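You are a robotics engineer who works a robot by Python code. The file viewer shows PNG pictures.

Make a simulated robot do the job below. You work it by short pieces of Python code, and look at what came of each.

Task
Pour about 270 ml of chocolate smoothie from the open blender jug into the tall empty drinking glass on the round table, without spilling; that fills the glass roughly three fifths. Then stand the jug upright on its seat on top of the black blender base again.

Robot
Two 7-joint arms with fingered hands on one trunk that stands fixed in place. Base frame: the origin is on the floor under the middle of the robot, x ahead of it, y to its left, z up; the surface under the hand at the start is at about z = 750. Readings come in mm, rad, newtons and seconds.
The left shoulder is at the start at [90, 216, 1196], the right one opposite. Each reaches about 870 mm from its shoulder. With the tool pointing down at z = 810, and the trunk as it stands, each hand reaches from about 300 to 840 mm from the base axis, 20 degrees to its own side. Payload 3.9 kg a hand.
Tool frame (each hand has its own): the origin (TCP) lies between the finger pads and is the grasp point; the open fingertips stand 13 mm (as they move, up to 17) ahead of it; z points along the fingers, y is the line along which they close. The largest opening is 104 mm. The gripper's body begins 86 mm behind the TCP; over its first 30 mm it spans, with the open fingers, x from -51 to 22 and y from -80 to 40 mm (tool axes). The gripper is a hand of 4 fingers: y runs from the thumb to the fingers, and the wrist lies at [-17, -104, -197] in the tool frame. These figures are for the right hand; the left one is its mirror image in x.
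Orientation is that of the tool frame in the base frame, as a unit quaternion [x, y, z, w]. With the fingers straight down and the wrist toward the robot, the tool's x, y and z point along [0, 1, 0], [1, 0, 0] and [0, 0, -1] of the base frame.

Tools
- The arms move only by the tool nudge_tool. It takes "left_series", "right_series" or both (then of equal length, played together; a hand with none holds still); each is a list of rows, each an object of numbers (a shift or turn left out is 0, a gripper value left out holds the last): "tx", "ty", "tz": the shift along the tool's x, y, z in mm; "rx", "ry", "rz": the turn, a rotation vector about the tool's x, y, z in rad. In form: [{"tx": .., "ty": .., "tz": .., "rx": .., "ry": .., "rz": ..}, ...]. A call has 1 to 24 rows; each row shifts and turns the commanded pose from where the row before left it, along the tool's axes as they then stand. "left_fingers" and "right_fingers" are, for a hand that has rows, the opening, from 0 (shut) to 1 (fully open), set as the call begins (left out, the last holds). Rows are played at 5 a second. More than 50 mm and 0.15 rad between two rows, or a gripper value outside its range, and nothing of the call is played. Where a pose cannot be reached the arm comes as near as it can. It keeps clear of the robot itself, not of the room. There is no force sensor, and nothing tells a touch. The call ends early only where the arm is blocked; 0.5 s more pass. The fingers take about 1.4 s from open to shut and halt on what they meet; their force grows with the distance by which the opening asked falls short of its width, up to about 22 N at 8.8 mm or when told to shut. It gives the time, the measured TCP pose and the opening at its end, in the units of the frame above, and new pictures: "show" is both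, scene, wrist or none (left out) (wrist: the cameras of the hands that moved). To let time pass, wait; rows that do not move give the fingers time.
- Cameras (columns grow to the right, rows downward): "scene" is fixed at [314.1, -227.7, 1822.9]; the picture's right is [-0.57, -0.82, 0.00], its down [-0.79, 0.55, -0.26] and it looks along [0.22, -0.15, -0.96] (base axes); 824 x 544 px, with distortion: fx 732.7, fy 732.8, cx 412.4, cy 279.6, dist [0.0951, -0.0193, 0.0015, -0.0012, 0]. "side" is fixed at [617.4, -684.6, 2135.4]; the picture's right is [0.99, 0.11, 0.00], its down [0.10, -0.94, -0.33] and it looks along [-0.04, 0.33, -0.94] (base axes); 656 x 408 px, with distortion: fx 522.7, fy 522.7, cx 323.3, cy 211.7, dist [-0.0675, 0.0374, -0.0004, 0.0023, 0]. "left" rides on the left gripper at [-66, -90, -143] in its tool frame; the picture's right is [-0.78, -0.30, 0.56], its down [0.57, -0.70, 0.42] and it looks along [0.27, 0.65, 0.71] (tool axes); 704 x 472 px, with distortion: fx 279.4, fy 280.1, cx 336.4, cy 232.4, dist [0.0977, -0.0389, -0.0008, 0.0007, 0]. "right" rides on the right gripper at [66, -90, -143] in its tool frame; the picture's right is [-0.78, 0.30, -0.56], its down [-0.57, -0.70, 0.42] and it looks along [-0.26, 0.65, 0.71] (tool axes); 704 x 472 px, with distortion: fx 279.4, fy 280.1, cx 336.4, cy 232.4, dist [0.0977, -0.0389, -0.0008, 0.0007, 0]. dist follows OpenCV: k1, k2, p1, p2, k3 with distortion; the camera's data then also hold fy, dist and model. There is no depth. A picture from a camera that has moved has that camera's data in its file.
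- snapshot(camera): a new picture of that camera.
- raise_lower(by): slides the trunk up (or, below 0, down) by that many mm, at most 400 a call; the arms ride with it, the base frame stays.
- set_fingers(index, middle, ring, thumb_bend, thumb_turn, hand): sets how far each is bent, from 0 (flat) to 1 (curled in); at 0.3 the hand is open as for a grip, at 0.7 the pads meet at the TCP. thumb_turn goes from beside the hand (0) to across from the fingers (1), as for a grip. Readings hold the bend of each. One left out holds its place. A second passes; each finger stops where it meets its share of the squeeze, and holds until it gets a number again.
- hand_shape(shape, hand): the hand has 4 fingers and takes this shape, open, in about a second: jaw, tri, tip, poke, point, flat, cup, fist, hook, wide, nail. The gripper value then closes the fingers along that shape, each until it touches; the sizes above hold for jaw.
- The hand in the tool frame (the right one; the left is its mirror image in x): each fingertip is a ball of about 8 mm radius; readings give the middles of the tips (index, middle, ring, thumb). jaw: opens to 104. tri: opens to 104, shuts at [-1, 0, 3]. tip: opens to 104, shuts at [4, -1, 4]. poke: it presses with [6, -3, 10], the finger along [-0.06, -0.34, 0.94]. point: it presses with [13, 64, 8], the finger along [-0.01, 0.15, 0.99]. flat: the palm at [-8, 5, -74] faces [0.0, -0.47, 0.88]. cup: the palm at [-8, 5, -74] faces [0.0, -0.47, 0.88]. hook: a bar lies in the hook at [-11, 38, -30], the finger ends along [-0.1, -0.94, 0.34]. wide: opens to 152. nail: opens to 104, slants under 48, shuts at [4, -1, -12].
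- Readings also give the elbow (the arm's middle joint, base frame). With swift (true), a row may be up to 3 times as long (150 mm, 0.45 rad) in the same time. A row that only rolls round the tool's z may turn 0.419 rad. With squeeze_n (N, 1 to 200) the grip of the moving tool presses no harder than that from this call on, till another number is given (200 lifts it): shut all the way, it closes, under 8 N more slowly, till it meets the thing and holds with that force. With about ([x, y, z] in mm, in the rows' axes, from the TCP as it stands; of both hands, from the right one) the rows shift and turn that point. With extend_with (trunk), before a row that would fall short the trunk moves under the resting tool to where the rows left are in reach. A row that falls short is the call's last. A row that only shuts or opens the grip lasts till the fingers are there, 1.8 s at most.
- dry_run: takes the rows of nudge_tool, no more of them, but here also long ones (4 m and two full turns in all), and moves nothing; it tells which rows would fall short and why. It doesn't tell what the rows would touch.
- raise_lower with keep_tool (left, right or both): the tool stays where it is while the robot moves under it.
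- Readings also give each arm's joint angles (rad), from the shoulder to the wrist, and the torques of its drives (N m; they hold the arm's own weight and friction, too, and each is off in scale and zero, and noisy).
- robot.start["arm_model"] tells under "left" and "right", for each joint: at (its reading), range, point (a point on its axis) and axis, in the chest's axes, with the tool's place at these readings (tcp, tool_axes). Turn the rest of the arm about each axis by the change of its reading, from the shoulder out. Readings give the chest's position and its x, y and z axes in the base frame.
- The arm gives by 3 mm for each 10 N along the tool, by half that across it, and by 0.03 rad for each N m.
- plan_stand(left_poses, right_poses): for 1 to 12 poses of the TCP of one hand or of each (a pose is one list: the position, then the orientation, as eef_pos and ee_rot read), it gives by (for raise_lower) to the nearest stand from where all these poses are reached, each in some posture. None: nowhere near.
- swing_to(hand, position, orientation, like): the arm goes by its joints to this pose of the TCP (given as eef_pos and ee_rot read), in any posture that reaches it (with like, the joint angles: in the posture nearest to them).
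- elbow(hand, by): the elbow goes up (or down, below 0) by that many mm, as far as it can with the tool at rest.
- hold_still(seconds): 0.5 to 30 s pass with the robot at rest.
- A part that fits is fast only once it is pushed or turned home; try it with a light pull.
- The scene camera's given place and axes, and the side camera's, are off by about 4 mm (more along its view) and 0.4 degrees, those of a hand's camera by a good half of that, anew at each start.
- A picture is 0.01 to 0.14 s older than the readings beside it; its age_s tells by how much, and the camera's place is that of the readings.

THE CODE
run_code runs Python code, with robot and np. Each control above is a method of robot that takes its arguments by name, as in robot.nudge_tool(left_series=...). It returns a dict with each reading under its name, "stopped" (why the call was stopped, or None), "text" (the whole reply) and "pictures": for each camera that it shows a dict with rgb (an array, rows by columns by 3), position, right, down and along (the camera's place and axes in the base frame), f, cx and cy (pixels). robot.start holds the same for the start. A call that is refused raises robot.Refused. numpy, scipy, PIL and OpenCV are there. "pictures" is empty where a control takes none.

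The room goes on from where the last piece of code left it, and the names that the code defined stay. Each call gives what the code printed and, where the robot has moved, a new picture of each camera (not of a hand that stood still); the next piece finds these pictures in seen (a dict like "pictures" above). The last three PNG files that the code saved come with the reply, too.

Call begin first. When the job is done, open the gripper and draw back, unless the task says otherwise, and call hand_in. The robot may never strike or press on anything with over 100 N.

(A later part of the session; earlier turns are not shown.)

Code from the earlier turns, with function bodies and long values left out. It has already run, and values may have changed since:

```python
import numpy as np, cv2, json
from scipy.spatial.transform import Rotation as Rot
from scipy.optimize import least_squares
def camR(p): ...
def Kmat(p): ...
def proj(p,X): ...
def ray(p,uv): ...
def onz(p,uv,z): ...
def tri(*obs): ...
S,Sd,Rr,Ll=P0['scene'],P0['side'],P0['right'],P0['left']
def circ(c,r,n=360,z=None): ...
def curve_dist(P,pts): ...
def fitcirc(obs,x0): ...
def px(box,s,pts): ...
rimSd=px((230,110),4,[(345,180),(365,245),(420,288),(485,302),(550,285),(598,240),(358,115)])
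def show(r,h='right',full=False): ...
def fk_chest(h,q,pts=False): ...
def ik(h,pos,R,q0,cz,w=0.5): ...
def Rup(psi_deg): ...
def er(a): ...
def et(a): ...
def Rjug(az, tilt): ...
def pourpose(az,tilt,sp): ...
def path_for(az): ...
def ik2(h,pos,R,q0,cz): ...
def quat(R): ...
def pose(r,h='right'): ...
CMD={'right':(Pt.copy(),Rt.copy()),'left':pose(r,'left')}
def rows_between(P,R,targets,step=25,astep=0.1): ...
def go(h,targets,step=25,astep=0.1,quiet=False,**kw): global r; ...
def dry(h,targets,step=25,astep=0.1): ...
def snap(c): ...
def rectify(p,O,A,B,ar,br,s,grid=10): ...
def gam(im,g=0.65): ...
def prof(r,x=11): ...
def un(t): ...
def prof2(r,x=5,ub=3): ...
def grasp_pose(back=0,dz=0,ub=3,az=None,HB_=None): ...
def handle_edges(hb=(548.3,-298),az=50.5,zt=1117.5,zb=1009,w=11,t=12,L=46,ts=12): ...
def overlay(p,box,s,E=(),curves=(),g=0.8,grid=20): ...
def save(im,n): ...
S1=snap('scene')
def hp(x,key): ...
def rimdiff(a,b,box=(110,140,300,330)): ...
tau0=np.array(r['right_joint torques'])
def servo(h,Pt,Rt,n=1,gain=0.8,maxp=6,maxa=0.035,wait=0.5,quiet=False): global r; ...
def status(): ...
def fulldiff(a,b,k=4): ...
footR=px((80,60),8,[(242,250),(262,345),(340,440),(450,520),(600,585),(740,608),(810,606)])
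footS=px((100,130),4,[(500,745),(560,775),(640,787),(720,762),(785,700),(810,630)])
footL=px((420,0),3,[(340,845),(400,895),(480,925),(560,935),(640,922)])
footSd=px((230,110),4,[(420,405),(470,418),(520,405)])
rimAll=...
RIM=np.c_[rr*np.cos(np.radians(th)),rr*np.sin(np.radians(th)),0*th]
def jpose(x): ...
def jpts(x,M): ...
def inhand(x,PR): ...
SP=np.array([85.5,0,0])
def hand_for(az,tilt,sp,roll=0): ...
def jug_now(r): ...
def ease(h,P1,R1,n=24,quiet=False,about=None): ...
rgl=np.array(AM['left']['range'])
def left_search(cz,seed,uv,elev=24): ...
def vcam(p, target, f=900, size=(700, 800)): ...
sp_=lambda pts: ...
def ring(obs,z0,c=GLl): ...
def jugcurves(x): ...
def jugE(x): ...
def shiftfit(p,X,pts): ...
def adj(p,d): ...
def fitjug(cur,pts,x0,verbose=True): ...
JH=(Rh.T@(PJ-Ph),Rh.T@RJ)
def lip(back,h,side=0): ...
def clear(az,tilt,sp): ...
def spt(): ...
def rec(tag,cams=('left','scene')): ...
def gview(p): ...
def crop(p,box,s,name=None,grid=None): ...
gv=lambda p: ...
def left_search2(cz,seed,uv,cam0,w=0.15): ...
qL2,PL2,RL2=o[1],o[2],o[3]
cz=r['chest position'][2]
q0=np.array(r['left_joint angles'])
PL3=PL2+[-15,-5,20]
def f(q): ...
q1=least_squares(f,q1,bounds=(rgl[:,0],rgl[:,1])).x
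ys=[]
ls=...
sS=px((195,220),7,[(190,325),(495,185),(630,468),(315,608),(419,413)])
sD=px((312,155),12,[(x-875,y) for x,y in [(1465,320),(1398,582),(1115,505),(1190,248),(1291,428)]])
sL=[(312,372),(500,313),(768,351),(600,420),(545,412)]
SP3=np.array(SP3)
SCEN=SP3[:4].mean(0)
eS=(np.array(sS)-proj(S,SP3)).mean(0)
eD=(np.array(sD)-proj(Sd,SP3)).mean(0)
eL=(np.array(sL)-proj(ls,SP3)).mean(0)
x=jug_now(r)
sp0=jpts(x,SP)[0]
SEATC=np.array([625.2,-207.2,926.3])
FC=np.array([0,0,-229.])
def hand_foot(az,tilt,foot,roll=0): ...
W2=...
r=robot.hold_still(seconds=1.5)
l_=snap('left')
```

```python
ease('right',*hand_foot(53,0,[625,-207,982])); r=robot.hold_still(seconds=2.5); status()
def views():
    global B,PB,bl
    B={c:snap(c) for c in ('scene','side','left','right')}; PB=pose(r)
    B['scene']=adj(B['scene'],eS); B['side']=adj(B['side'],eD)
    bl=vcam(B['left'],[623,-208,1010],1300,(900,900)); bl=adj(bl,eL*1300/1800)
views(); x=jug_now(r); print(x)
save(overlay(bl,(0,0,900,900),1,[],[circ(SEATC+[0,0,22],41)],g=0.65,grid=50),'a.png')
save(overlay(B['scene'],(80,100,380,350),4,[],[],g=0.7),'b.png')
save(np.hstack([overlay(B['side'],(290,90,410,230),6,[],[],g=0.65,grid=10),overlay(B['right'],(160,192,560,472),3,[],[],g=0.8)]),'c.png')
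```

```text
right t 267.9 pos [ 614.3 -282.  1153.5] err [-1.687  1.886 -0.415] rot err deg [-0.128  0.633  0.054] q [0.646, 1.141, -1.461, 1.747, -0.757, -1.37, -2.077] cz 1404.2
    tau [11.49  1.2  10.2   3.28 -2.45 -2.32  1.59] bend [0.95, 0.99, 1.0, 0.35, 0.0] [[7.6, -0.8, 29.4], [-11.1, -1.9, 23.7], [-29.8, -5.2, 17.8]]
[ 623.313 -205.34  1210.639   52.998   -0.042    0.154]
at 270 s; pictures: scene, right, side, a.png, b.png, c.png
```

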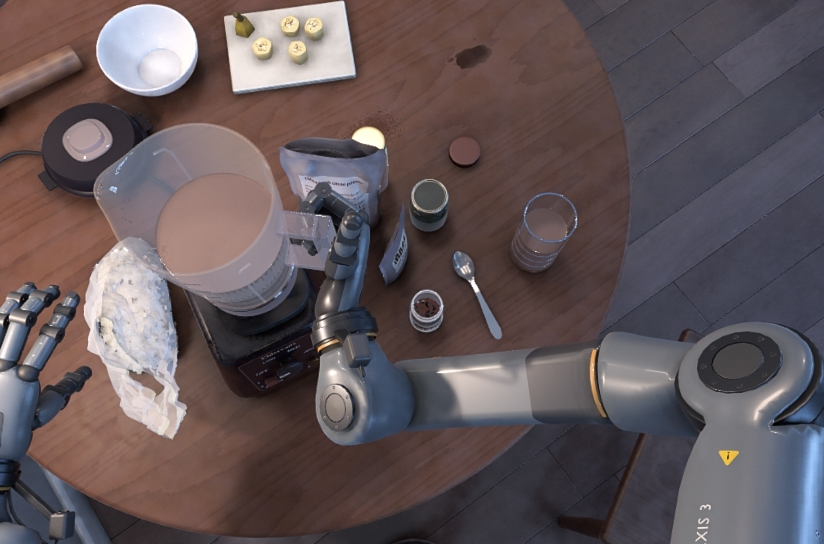

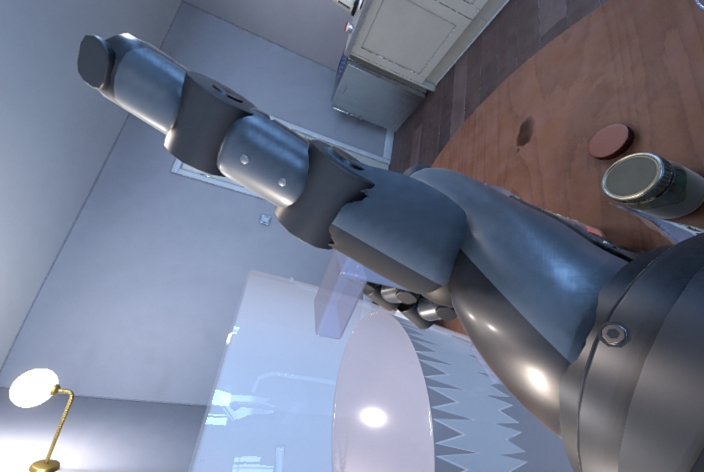

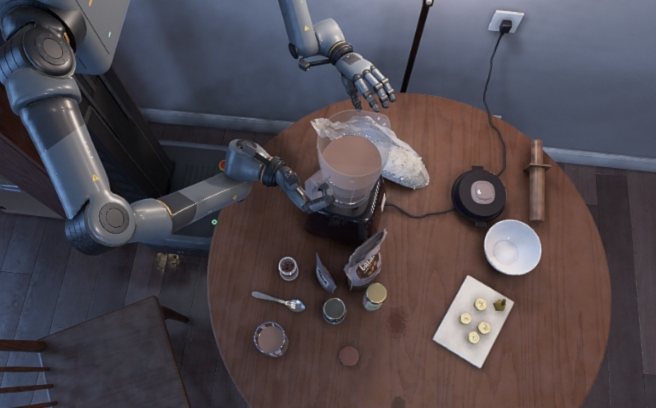

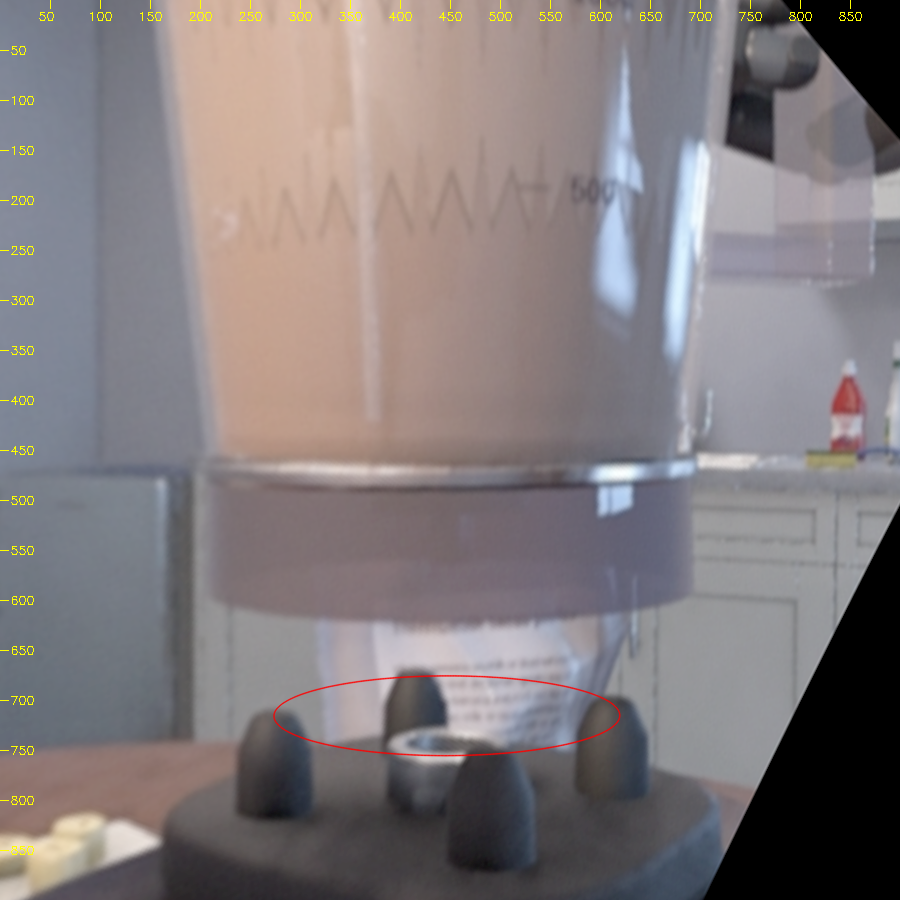

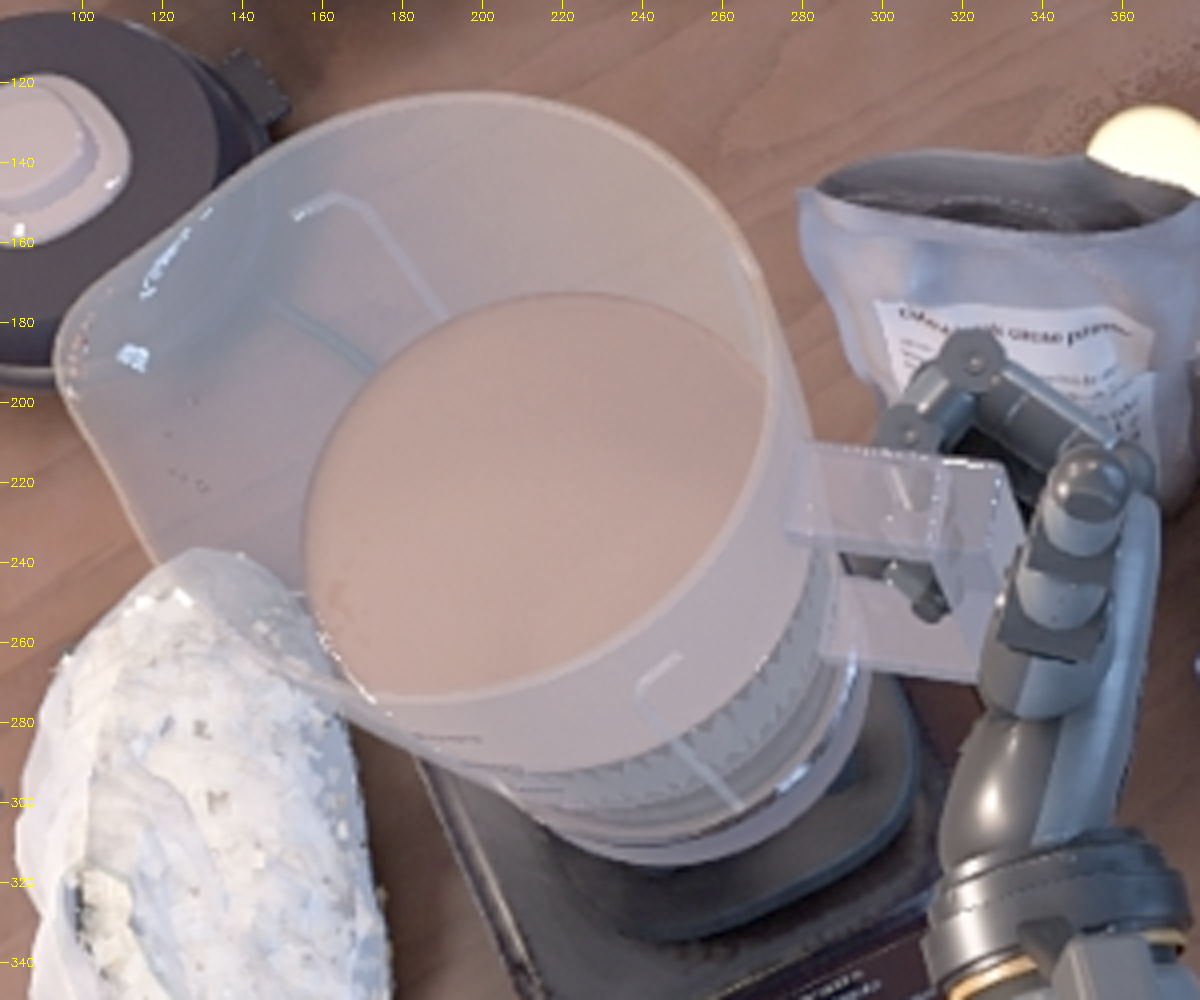

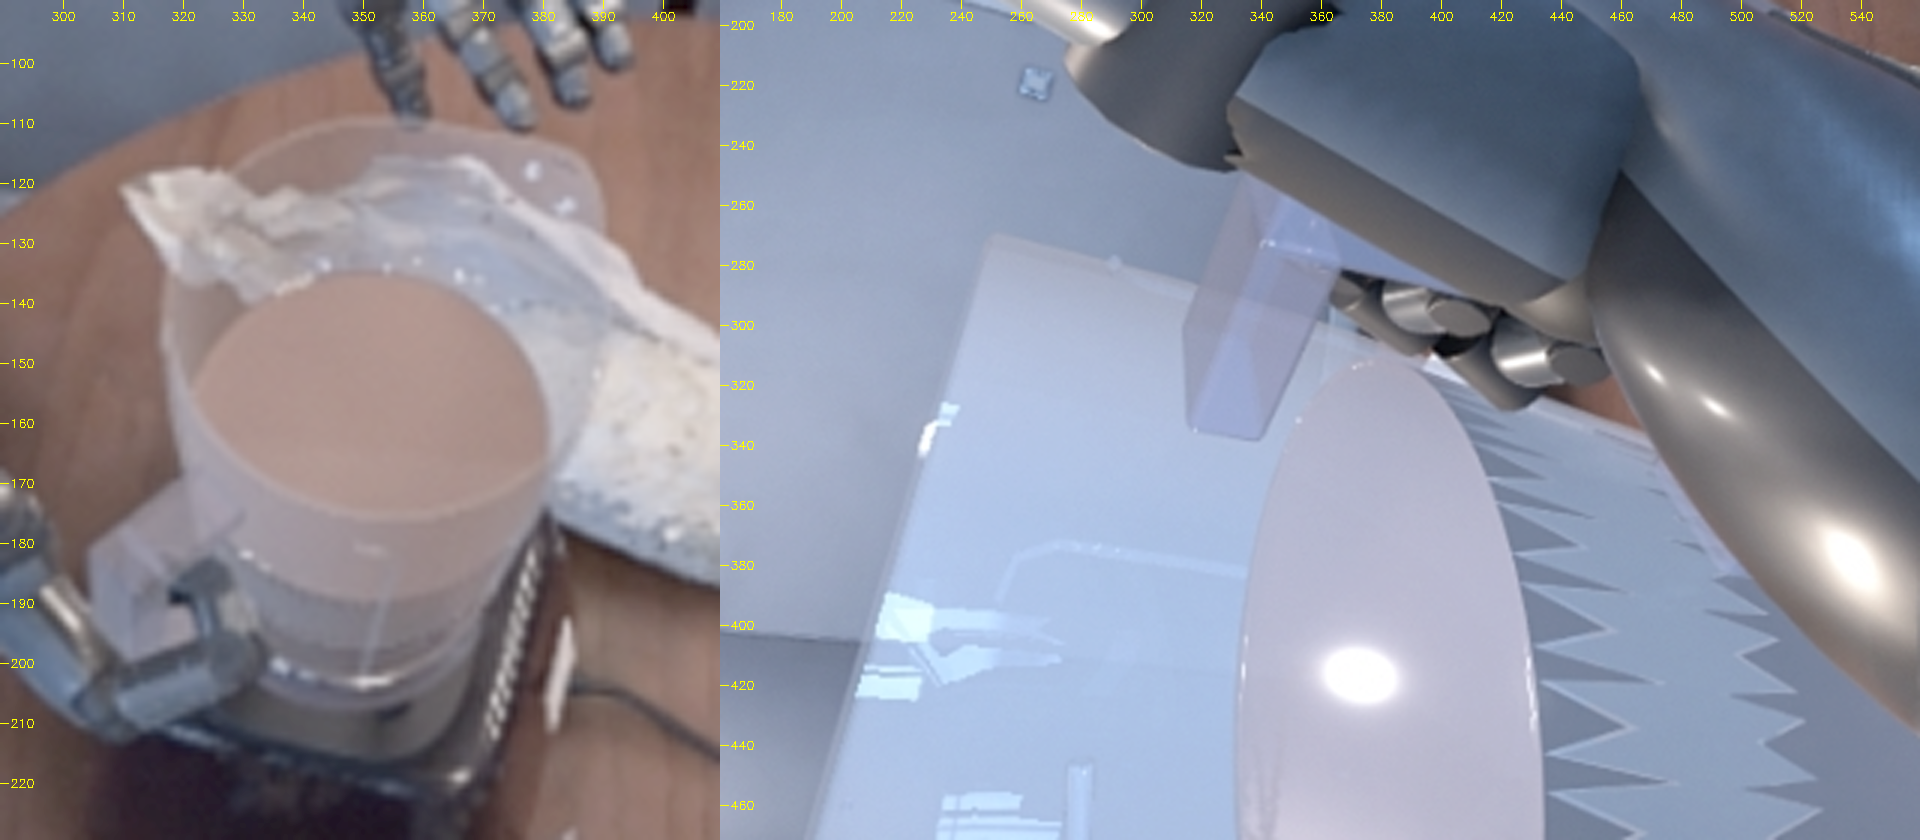

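```python
def RIMs(k): return RIM*k
def fitfull(curR,curF,x0):
    def f(v):
        x=v[:6]; Rm=RIM*v[6]; Ft=circ([0,0,v[8]],v[7])
        o=[curve_dist(proj(p,jpts(x,Rm)),q)*np.linalg.norm(x0[:3]-p['position'])/p['f'] for p,q in curR]
        o+=[curve_dist(proj(p,jpts(x,Ft)),q)*np.linalg.norm(SEATC-p['position'])/p['f'] for p,q in curF]
        o+=[[(v[8]+229)*0.3,(v[6]-1.01)*50]]
        return np.concatenate(o)
    s=least_squares(f,np.r_[x0,1.01,57,-229],loss='soft_l1',f_scale=1.0); print(s.x.round(2),'rms',np.sqrt((s.fun**2).mean()).round(2),'foot',jpts(s.x[:6],[0,0,s.x[8]])[0].round(1))
    return s.x
bl=adj(bl,[-2,-4])
cR=[(B['scene'],px((80,100),4,[(470,95),(350,118),(230,180),(130,260),(75,310),(56,360),(66,405),(105,465),(150,555),(580,115),(680,175),(752,280),(772,390),(745,490),(670,595),(550,675),(420,699)])),
    (B['side'],px((290,90),6,[(370,120),(290,135),(200,215),(168,300),(190,400),(270,480),(390,516),(490,495),(570,430),(602,330),(598,190),(570,155),(480,128)]))]
cF=[(bl,[(211,588),(260,608),(350,618),(450,621),(550,617),(640,606),(692,584)]),(B['scene'],px((80,100),4,[(560,832),(620,858),(680,864),(760,845),(825,795),(862,730),(872,670)])),(B['side'],px((290,90),6,[(300,698),(360,711),(420,700),(465,665)]))]
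V1=fitfull(cR,cF,x)
print('start pose in the same cameras'); V0=fitfull([(adj(S,eS),rimAll),(adj(Sd,eD),rimSd)],[(adj(S,eS),footS),(adj(Sd,eD),footSd)],np.array([623,-208,1159,51,0,0.]))
cv_=[jpts(V1[:6],RIM*V1[6]),jpts(V1[:6],circ([0,0,V1[8]],V1[7])),circ(SEATC+[0,0,22],41)]
save(overlay(bl,(0,0,900,900),1,[],cv_,g=0.65,grid=50),'a.png')
save(overlay(B['scene'],(80,100,380,350),4,[],cv_[:2],g=0.7),'b.png')
```

```text
[ 629.43 -207.24 1202.24   47.21    1.06    0.2     1.02   58.36 -224.3 ] rms 0.94 foot [ 626.  -209.8  978. ]
start pose in the same cameras
[ 625.13 -206.37 1152.52   49.71    0.12   -0.06    1.02   57.64 -229.22] rms 0.85 foot [ 625.  -206.9  923.3]
at 270 s; pictures: a.png, b.png
```

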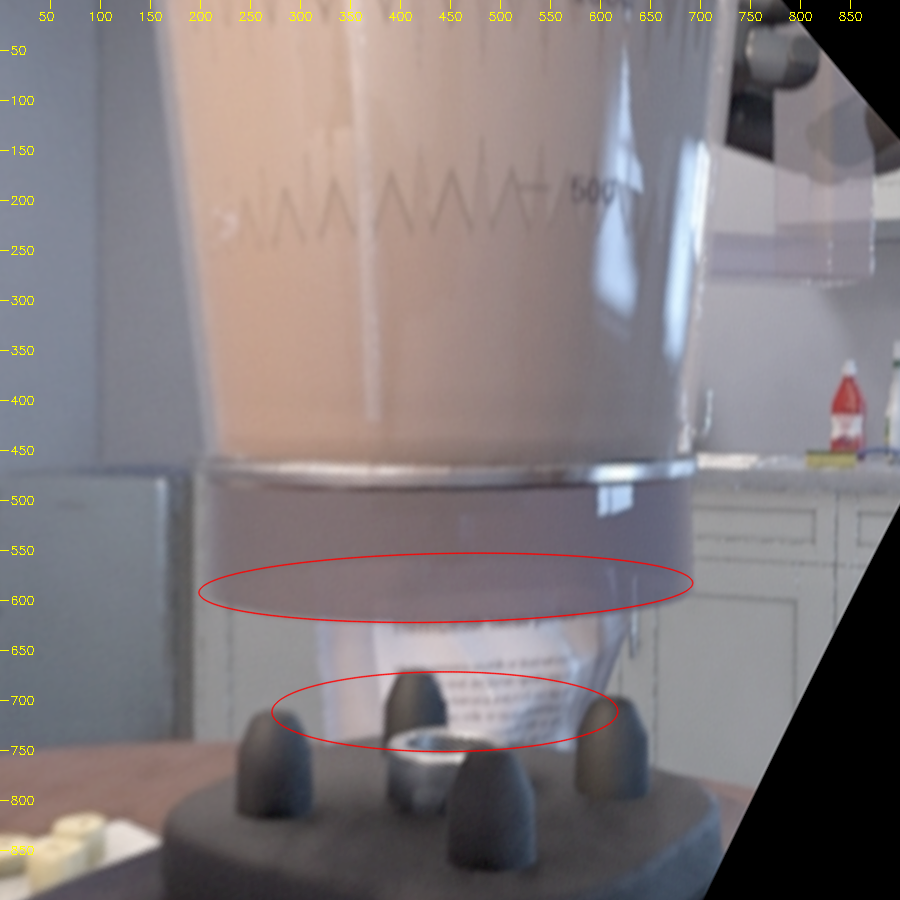

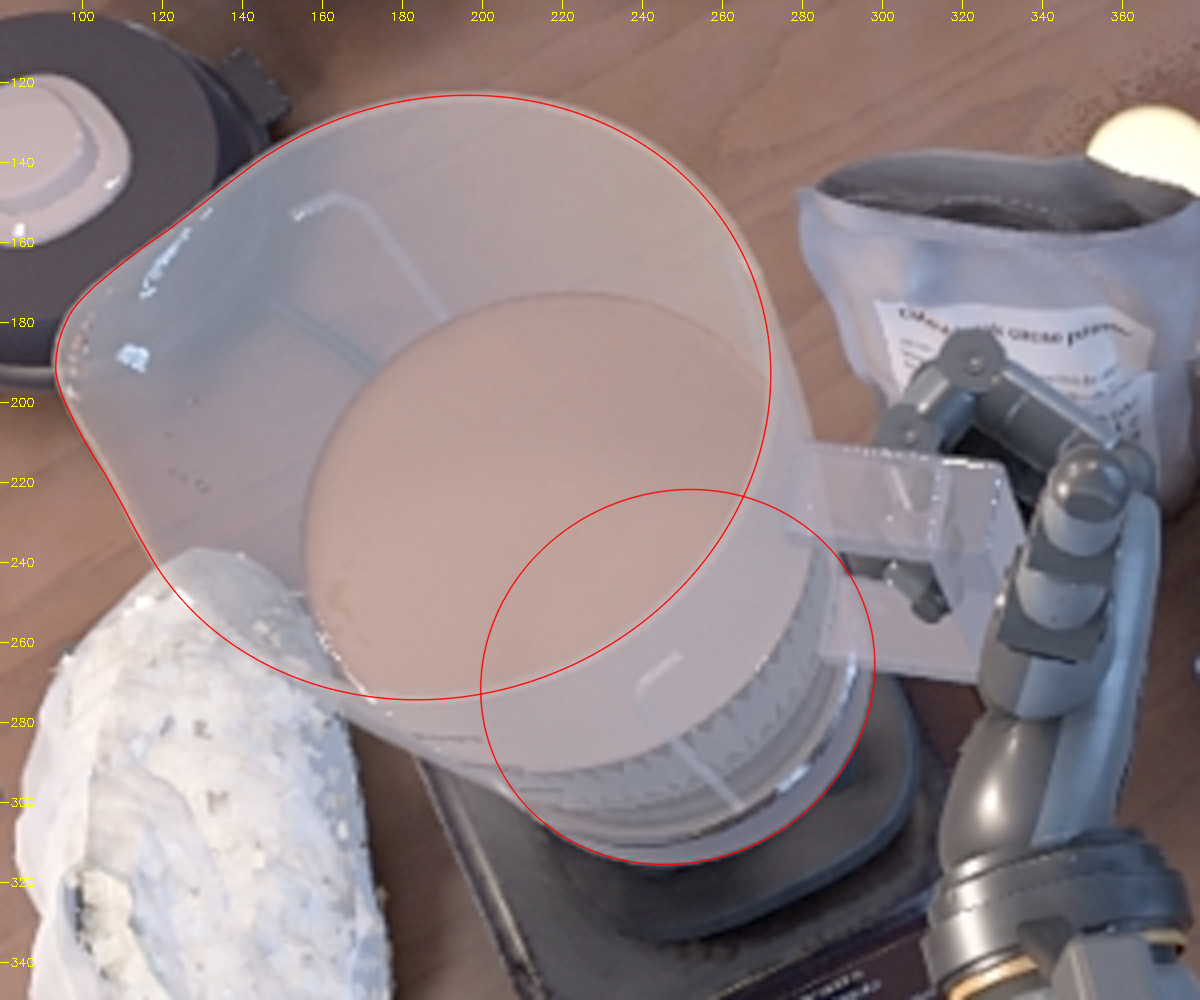

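```python
RJ=Rot.from_euler('ZYX',[47.2,1.1,0.2],degrees=True).as_matrix(); PJ=np.array([624.5,-209.3,978])-RJ@FC
Ph,Rh=PB; JH=(Rh.T@(PJ-Ph),Rh.T@RJ)
def foot_now():
    x=jug_now(r); return jpts(x,FC)[0],x[3:]
def goto_foot(az,tilt,foot,n=10,fix=2):
    global r
    Pt,Rt=hand_foot(az,tilt,foot); Pm,Rm=pose(r); Pc,Rc=CMD['right']
    ease('right',Pc+(Pt-Pm),Rt@Rm.T@Rc,n=n,quiet=True); r=robot.hold_still(seconds=0.8)
    for i in range(fix):
        f_,a_=foot_now()
        if np.linalg.norm(f_-foot)<1.0 and abs(a_[1]-tilt)<0.3 and abs(a_[2])<0.3: break
        Pm,Rm=pose(r); Pc,Rc=CMD['right']; dR=Rot.from_rotvec(0.7*Rot.from_matrix(Rt@Rm.T).as_rotvec()).as_matrix()
        ease('right',Pc+0.7*(Pt-Pm),dR@Rc,n=3,quiet=True); r=robot.hold_still(seconds=0.8)
    f_,a_=foot_now(); print('t',r['t'],'foot',f_.round(1),'ang',a_.round(2),'cmd-meas',(CMD['right'][0]-pose(r)[0]).round(1)); status()
goto_foot(50,0,np.array([625.2,-207.2,955]),n=16,fix=3)
views()
save(overlay(bl,(0,300,900,900),1,[],[],g=0.6,grid=50),'a.png')
x=jug_now(r); F56=circ([0,0,-229],56.7)
save(overlay(B['scene'],(190,240,330,350),8,[],[jpts(x,F56)],g=0.6,grid=10),'b.png')
save(overlay(B['side'],(310,170,385,230),14,[],[jpts(x,F56)],g=0.6,grid=10),'c.png')
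```

```text
t 279.7 foot [ 624.1 -206.3  954.3] ang [50.38  0.23 -0.17] cmd-meas [ 1.9 -2.3  0.6]
    tau [11.41  1.69  9.77  3.22 -1.95 -2.66  1.64] bend [0.95, 0.99, 1.0, 0.35, 0.0] [[6.9, 0.4, 29.3], [-11.1, -1.9, 23.7], [-29.8, -5.2, 17.8]]
at 280 s; pictures: scene, right, side, a.png, b.png, c.png
```

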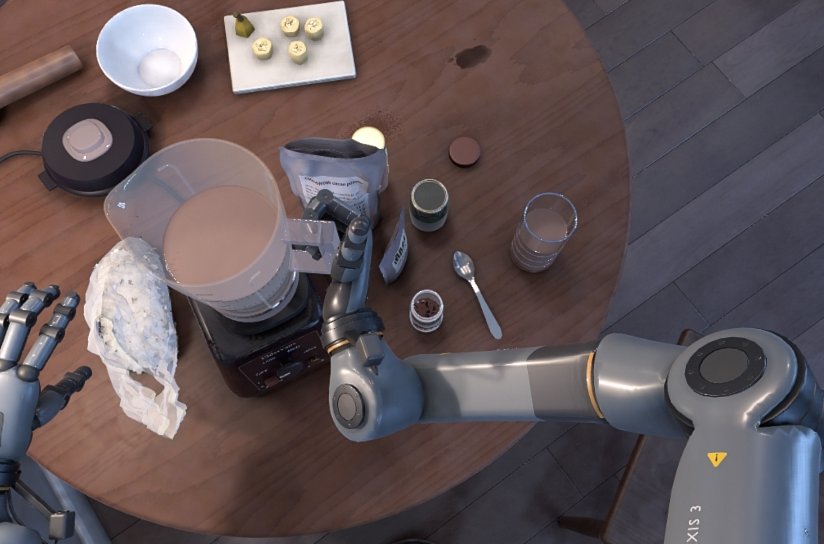

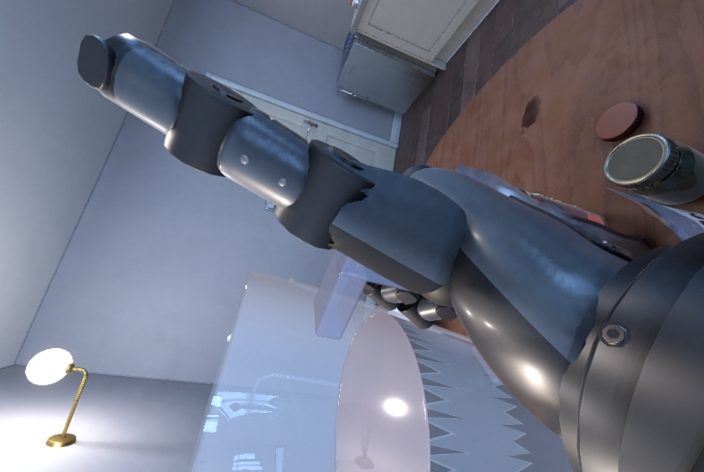

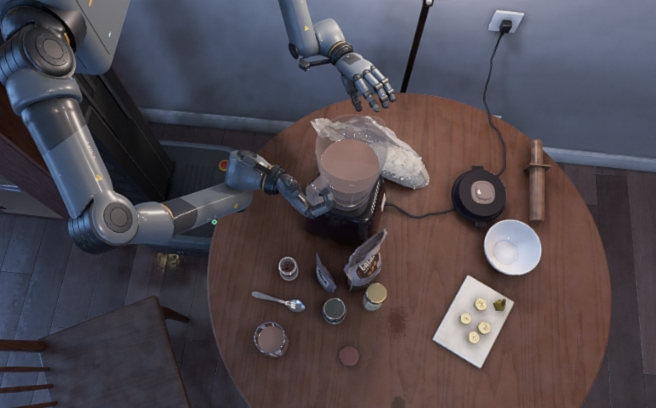

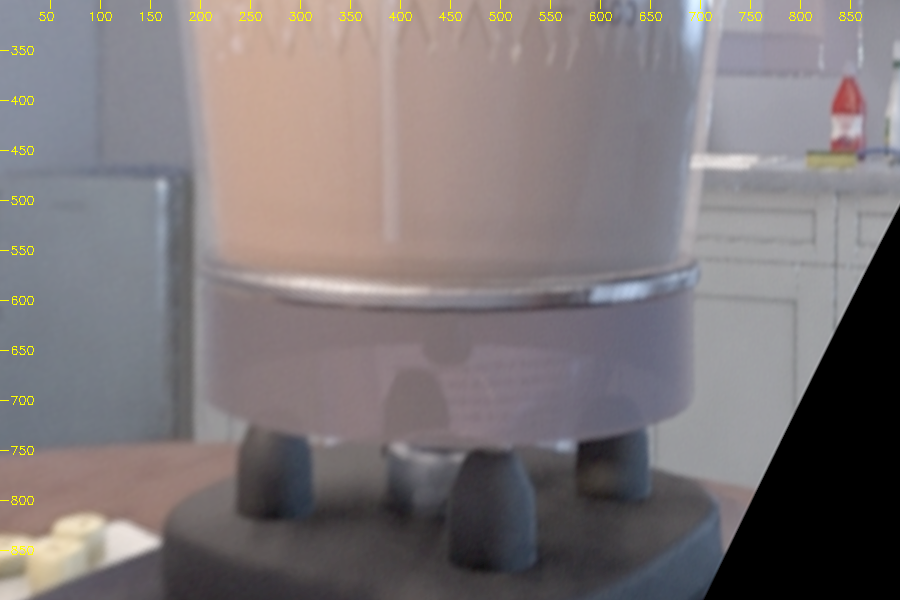

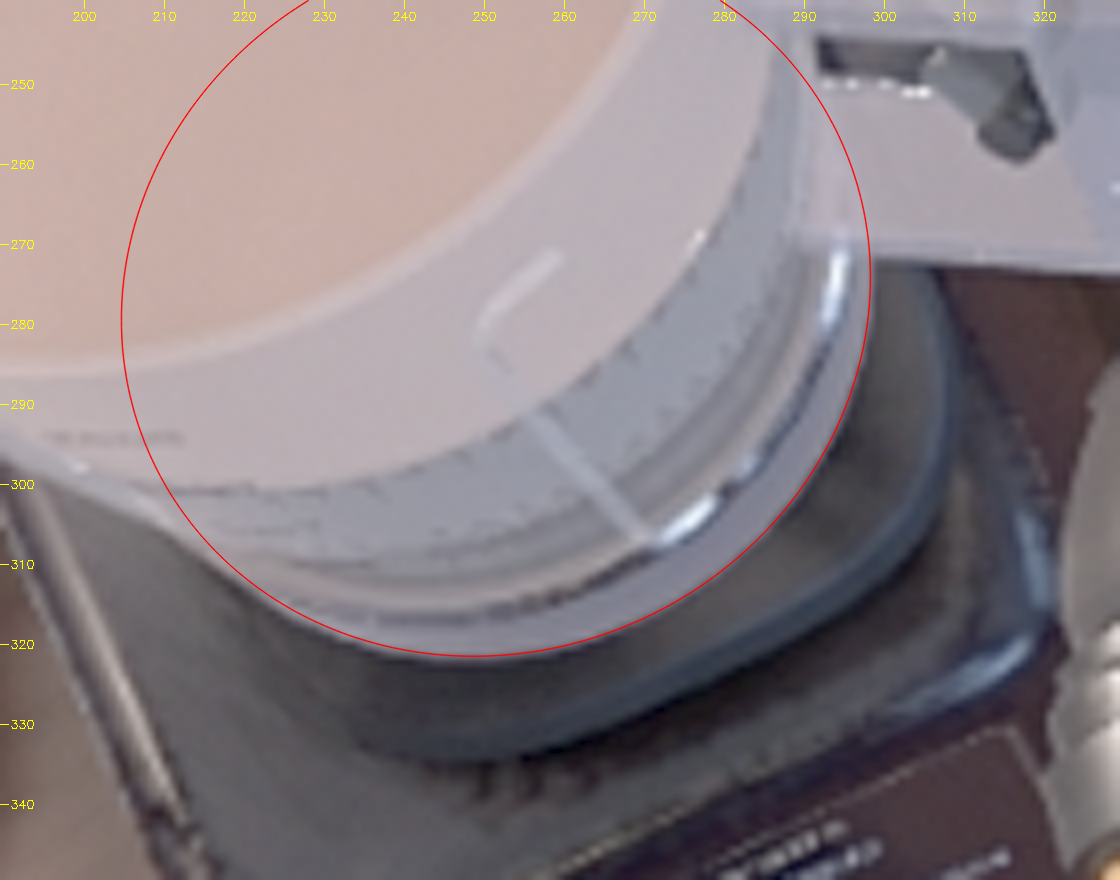

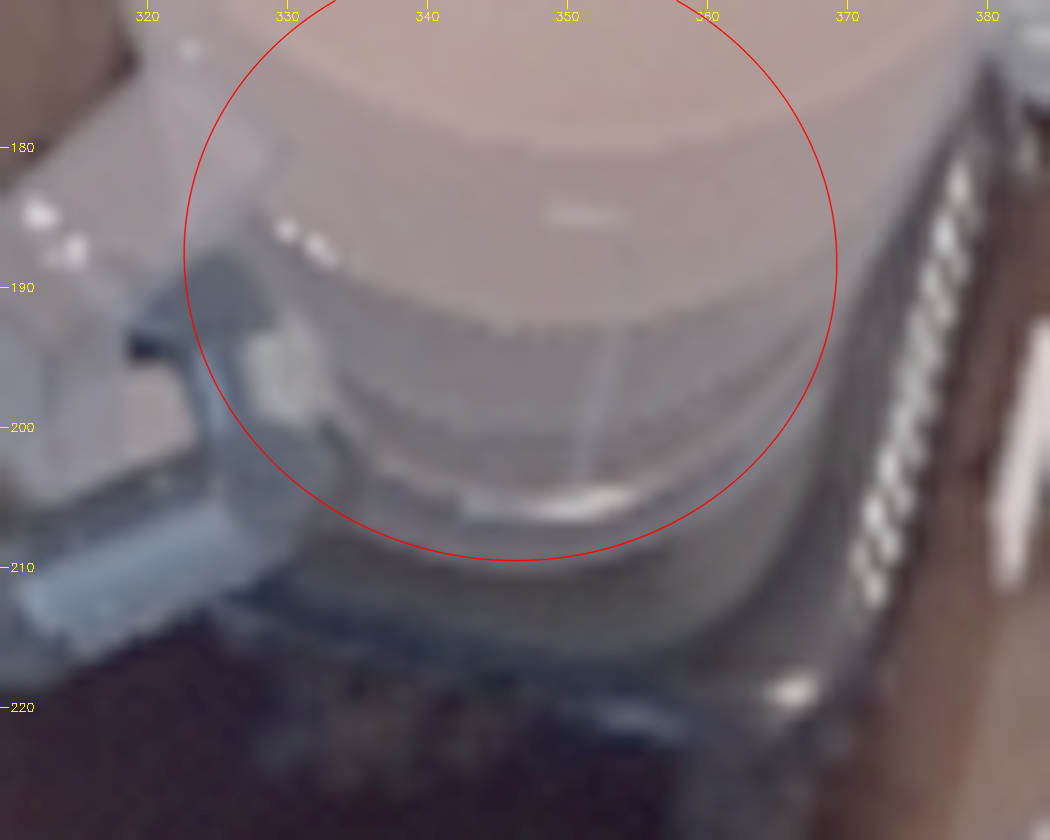

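```python
def step_to(foot,az=50.2,tilt=0.0,n=8,gxy=0.6):
    global r
    Pt,Rt=hand_foot(az,tilt,foot); Pm,Rm=pose(r); Pc,Rc=CMD['right']
    d=Pt-Pm; d[:2]*=gxy; dR=Rot.from_rotvec(0.4*Rot.from_matrix(Rt@Rm.T).as_rotvec()).as_matrix()
    ease('right',Pc+d,dR@Rc,n=n,quiet=True); r=robot.hold_still(seconds=0.6)
    f_,a_=foot_now(); print('t',r['t'],'foot',f_.round(1),'ang',a_.round(2),'cmd-meas',(CMD['right'][0]-pose(r)[0]).round(1)); status()
ims=[]
for z in (946,938,932):
    step_to(np.array([625.4,-206.6,z])); views(); ims.append(overlay(bl,(130,500,780,900),1,[],[],g=0.6,grid=50))
    if abs(r['right_joint torques'][6]-tau0[6]-1.6)>0.45: print('contact?'); break
save(np.vstack(ims),'a.png')
x=jug_now(r)
save(overlay(B['scene'],(190,240,330,350),8,[],[jpts(x,F56)],g=0.6,grid=10),'b.png')
```

```text
t 282.1 foot [ 626.5 -207.7  945.9] ang [49.87  0.05 -0.06] cmd-meas [ 0.9 -1.1  0.6]
    tau [11.46  1.66  9.56  3.54 -1.9  -2.66  1.61] bend [0.95, 0.99, 1.0, 0.35, 0.0] [[6.7, -0.3, 30.2], [-11.1, -1.9, 23.7], [-29.8, -5.2, 17.8]]
t 284.5 foot [ 625.5 -206.1  939. ] ang [50.17 -0.25  0.2 ] cmd-meas [ 1.  -0.9  0.1]
    tau [11.64  1.6   9.43  3.28 -1.83 -2.7   1.6 ] bend [0.94, 0.99, 1.0, 0.35, 0.0] [[6.7, -0.3, 30.2], [-11.1, -1.9, 23.7], [-29.8, -5.2, 17.8]]
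t 287.0 foot [ 626.2 -204.9  932.4] ang [50.17 -0.25  0.2 ] cmd-meas [ 0.3 -1.8  0.1]
    tau [11.24  1.    9.31  3.35 -1.78 -2.73  1.61] bend [0.94, 0.99, 1.0, 0.35, 0.0] [[6.7, -0.3, 30.2], [-11.1, -1.9, 23.7], [-29.8, -5.2, 17.8]]
at 287 s; pictures: scene, right, side, a.png, b.png
```

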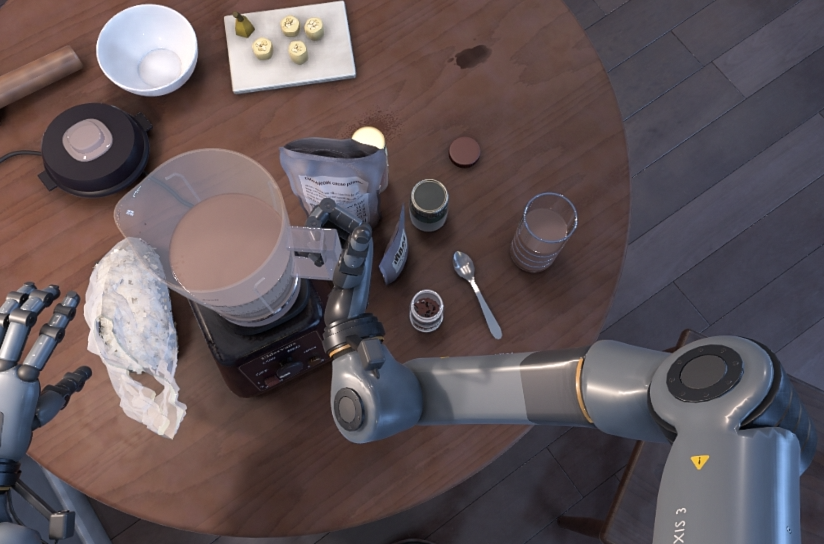

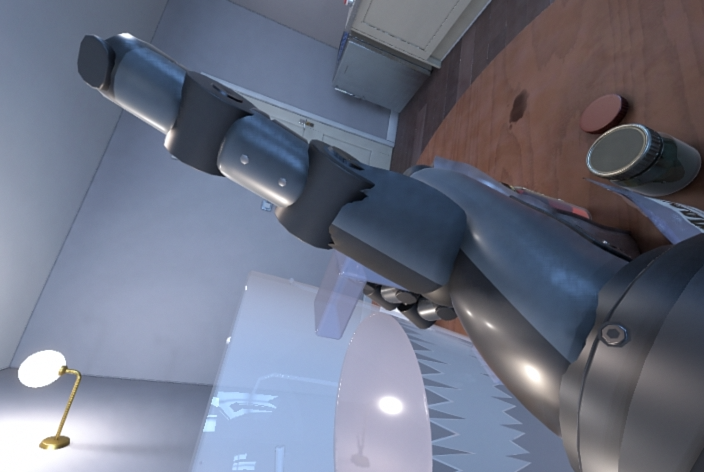

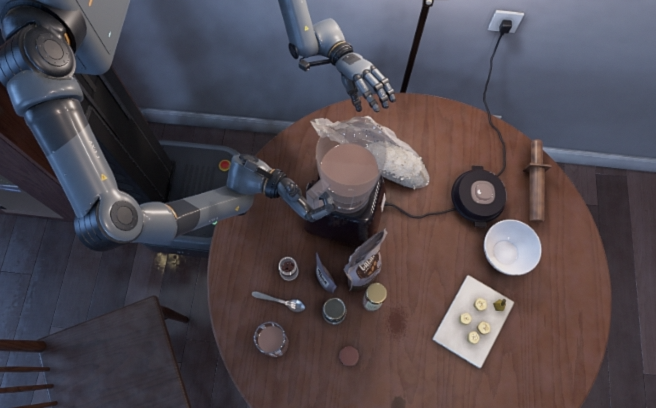

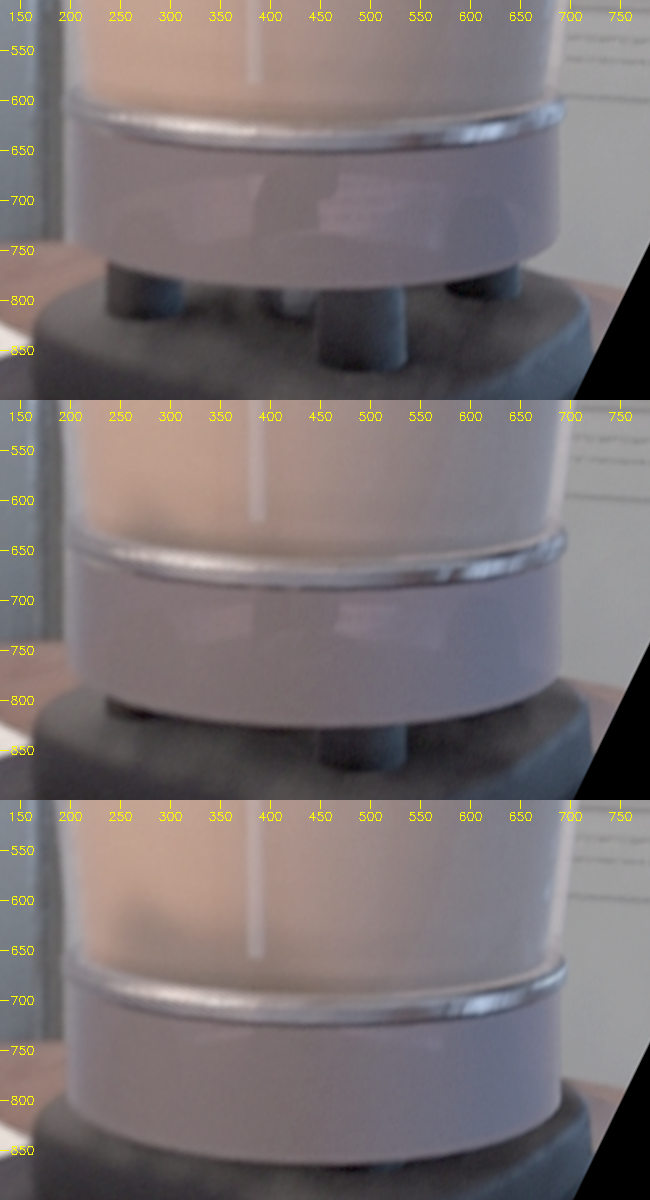

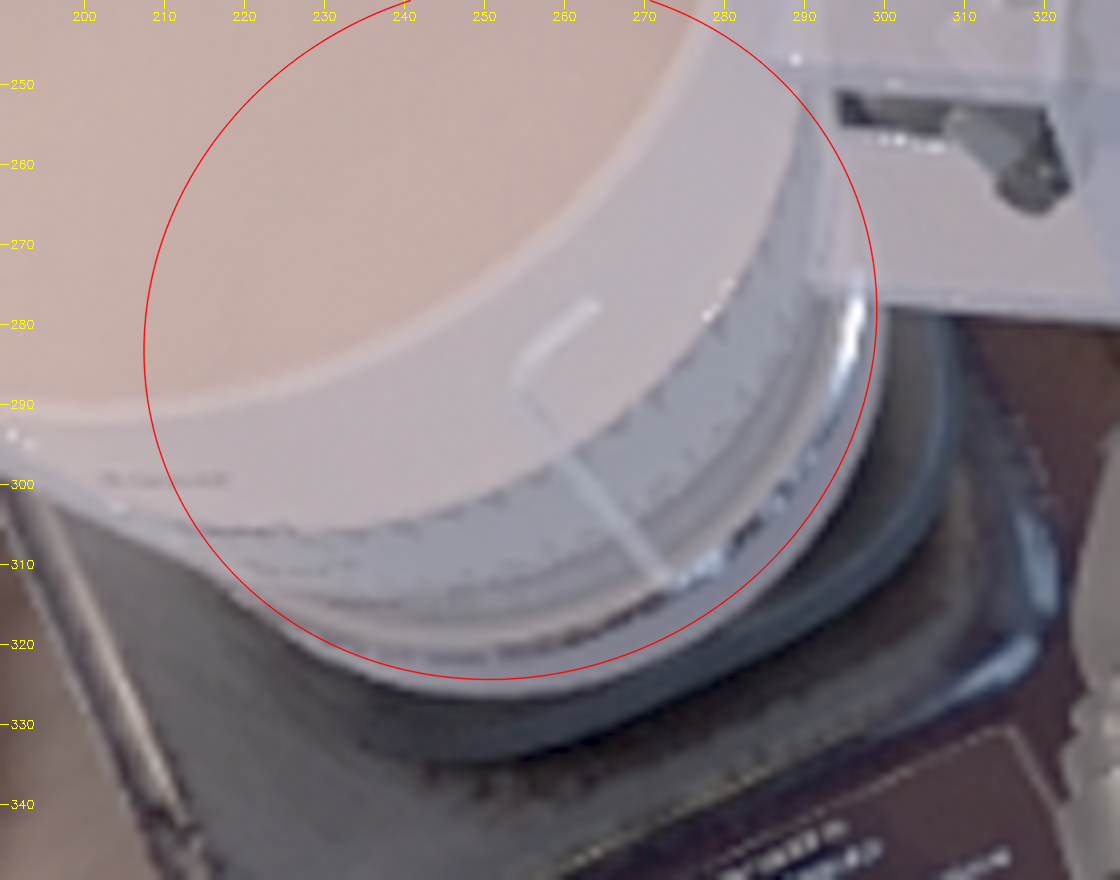

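```python
ims=[]
for k in range(4):
    Pc,Rc=CMD['right']; ease('right',Pc+np.array([0.25,0,-2.0]),Rc,n=4,quiet=True); r=robot.hold_still(seconds=0.6)
    f_,a_=foot_now(); print('t',r['t'],'foot',f_.round(1),'ang',a_.round(2),'cmd-meas',(CMD['right'][0]-pose(r)[0]).round(1)); status()
    l_=snap('left'); ims.append(gam(vcam(l_,[623,-208,945],1300,(700,330))['rgb'],0.55))
    if r['right_joint torques'][5]-tau0[5]>-1.5: print('load is off'); break
save(np.vstack(ims),'a.png')
save(cv2.resize(fulldiff(S1,snap('scene'))[90:420,20:400],None,fx=3,fy=3),'b.png')
```

```text
t 288.5 foot [ 625.2 -204.8  929.2] ang [50.17 -0.25  0.2 ] cmd-meas [ 1.5 -1.9  1.3]
    tau [11.51  1.29  9.36  3.26 -1.82 -2.76  1.64] bend [0.94, 0.99, 1.0, 0.35, 0.0] [[6.7, -0.3, 30.2], [-11.1, -1.9, 23.7], [-29.8, -5.2, 17.8]]
t 290.2 foot [ 626.5 -205.7  927.2] ang [50.17 -0.25  0.2 ] cmd-meas [ 0.5 -1.   1.3]
    tau [11.48  1.33  9.3   3.19 -1.74 -2.77  1.58] bend [0.94, 0.99, 1.0, 0.35, 0.0] [[6.7, -0.3, 30.2], [-11.1, -1.9, 23.7], [-29.8, -5.2, 17.8]]
t 291.9 foot [ 626.3 -205.5  926.6] ang [50.26 -0.37  0.2 ] cmd-meas [ 1.1 -0.9  0. ]
    tau [ 9.08  0.9   7.47  2.89 -1.31 -2.07  1.46] bend [0.95, 0.99, 1.0, 0.35, 0.0] [[7.2, -1.5, 30.0], [-11.1, -1.9, 23.7], [-29.8, -5.2, 17.8]]
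t 293.5 foot [ 623.6 -204.4  925.2] ang [50.33 -0.16  0.57] cmd-meas [ 2.7 -1.8 -0.6]
    tau [ 5.63 -0.64  4.6   2.5  -0.74 -0.8   1.31] bend [0.95, 0.99, 1.0, 0.35, 0.0] [[7.2, -1.5, 30.0], [-11.1, -1.9, 23.7], [-30.5, -6.3, 18.0]]
load is off
at 293 s; pictures: scene, right, side, a.png, b.png
```

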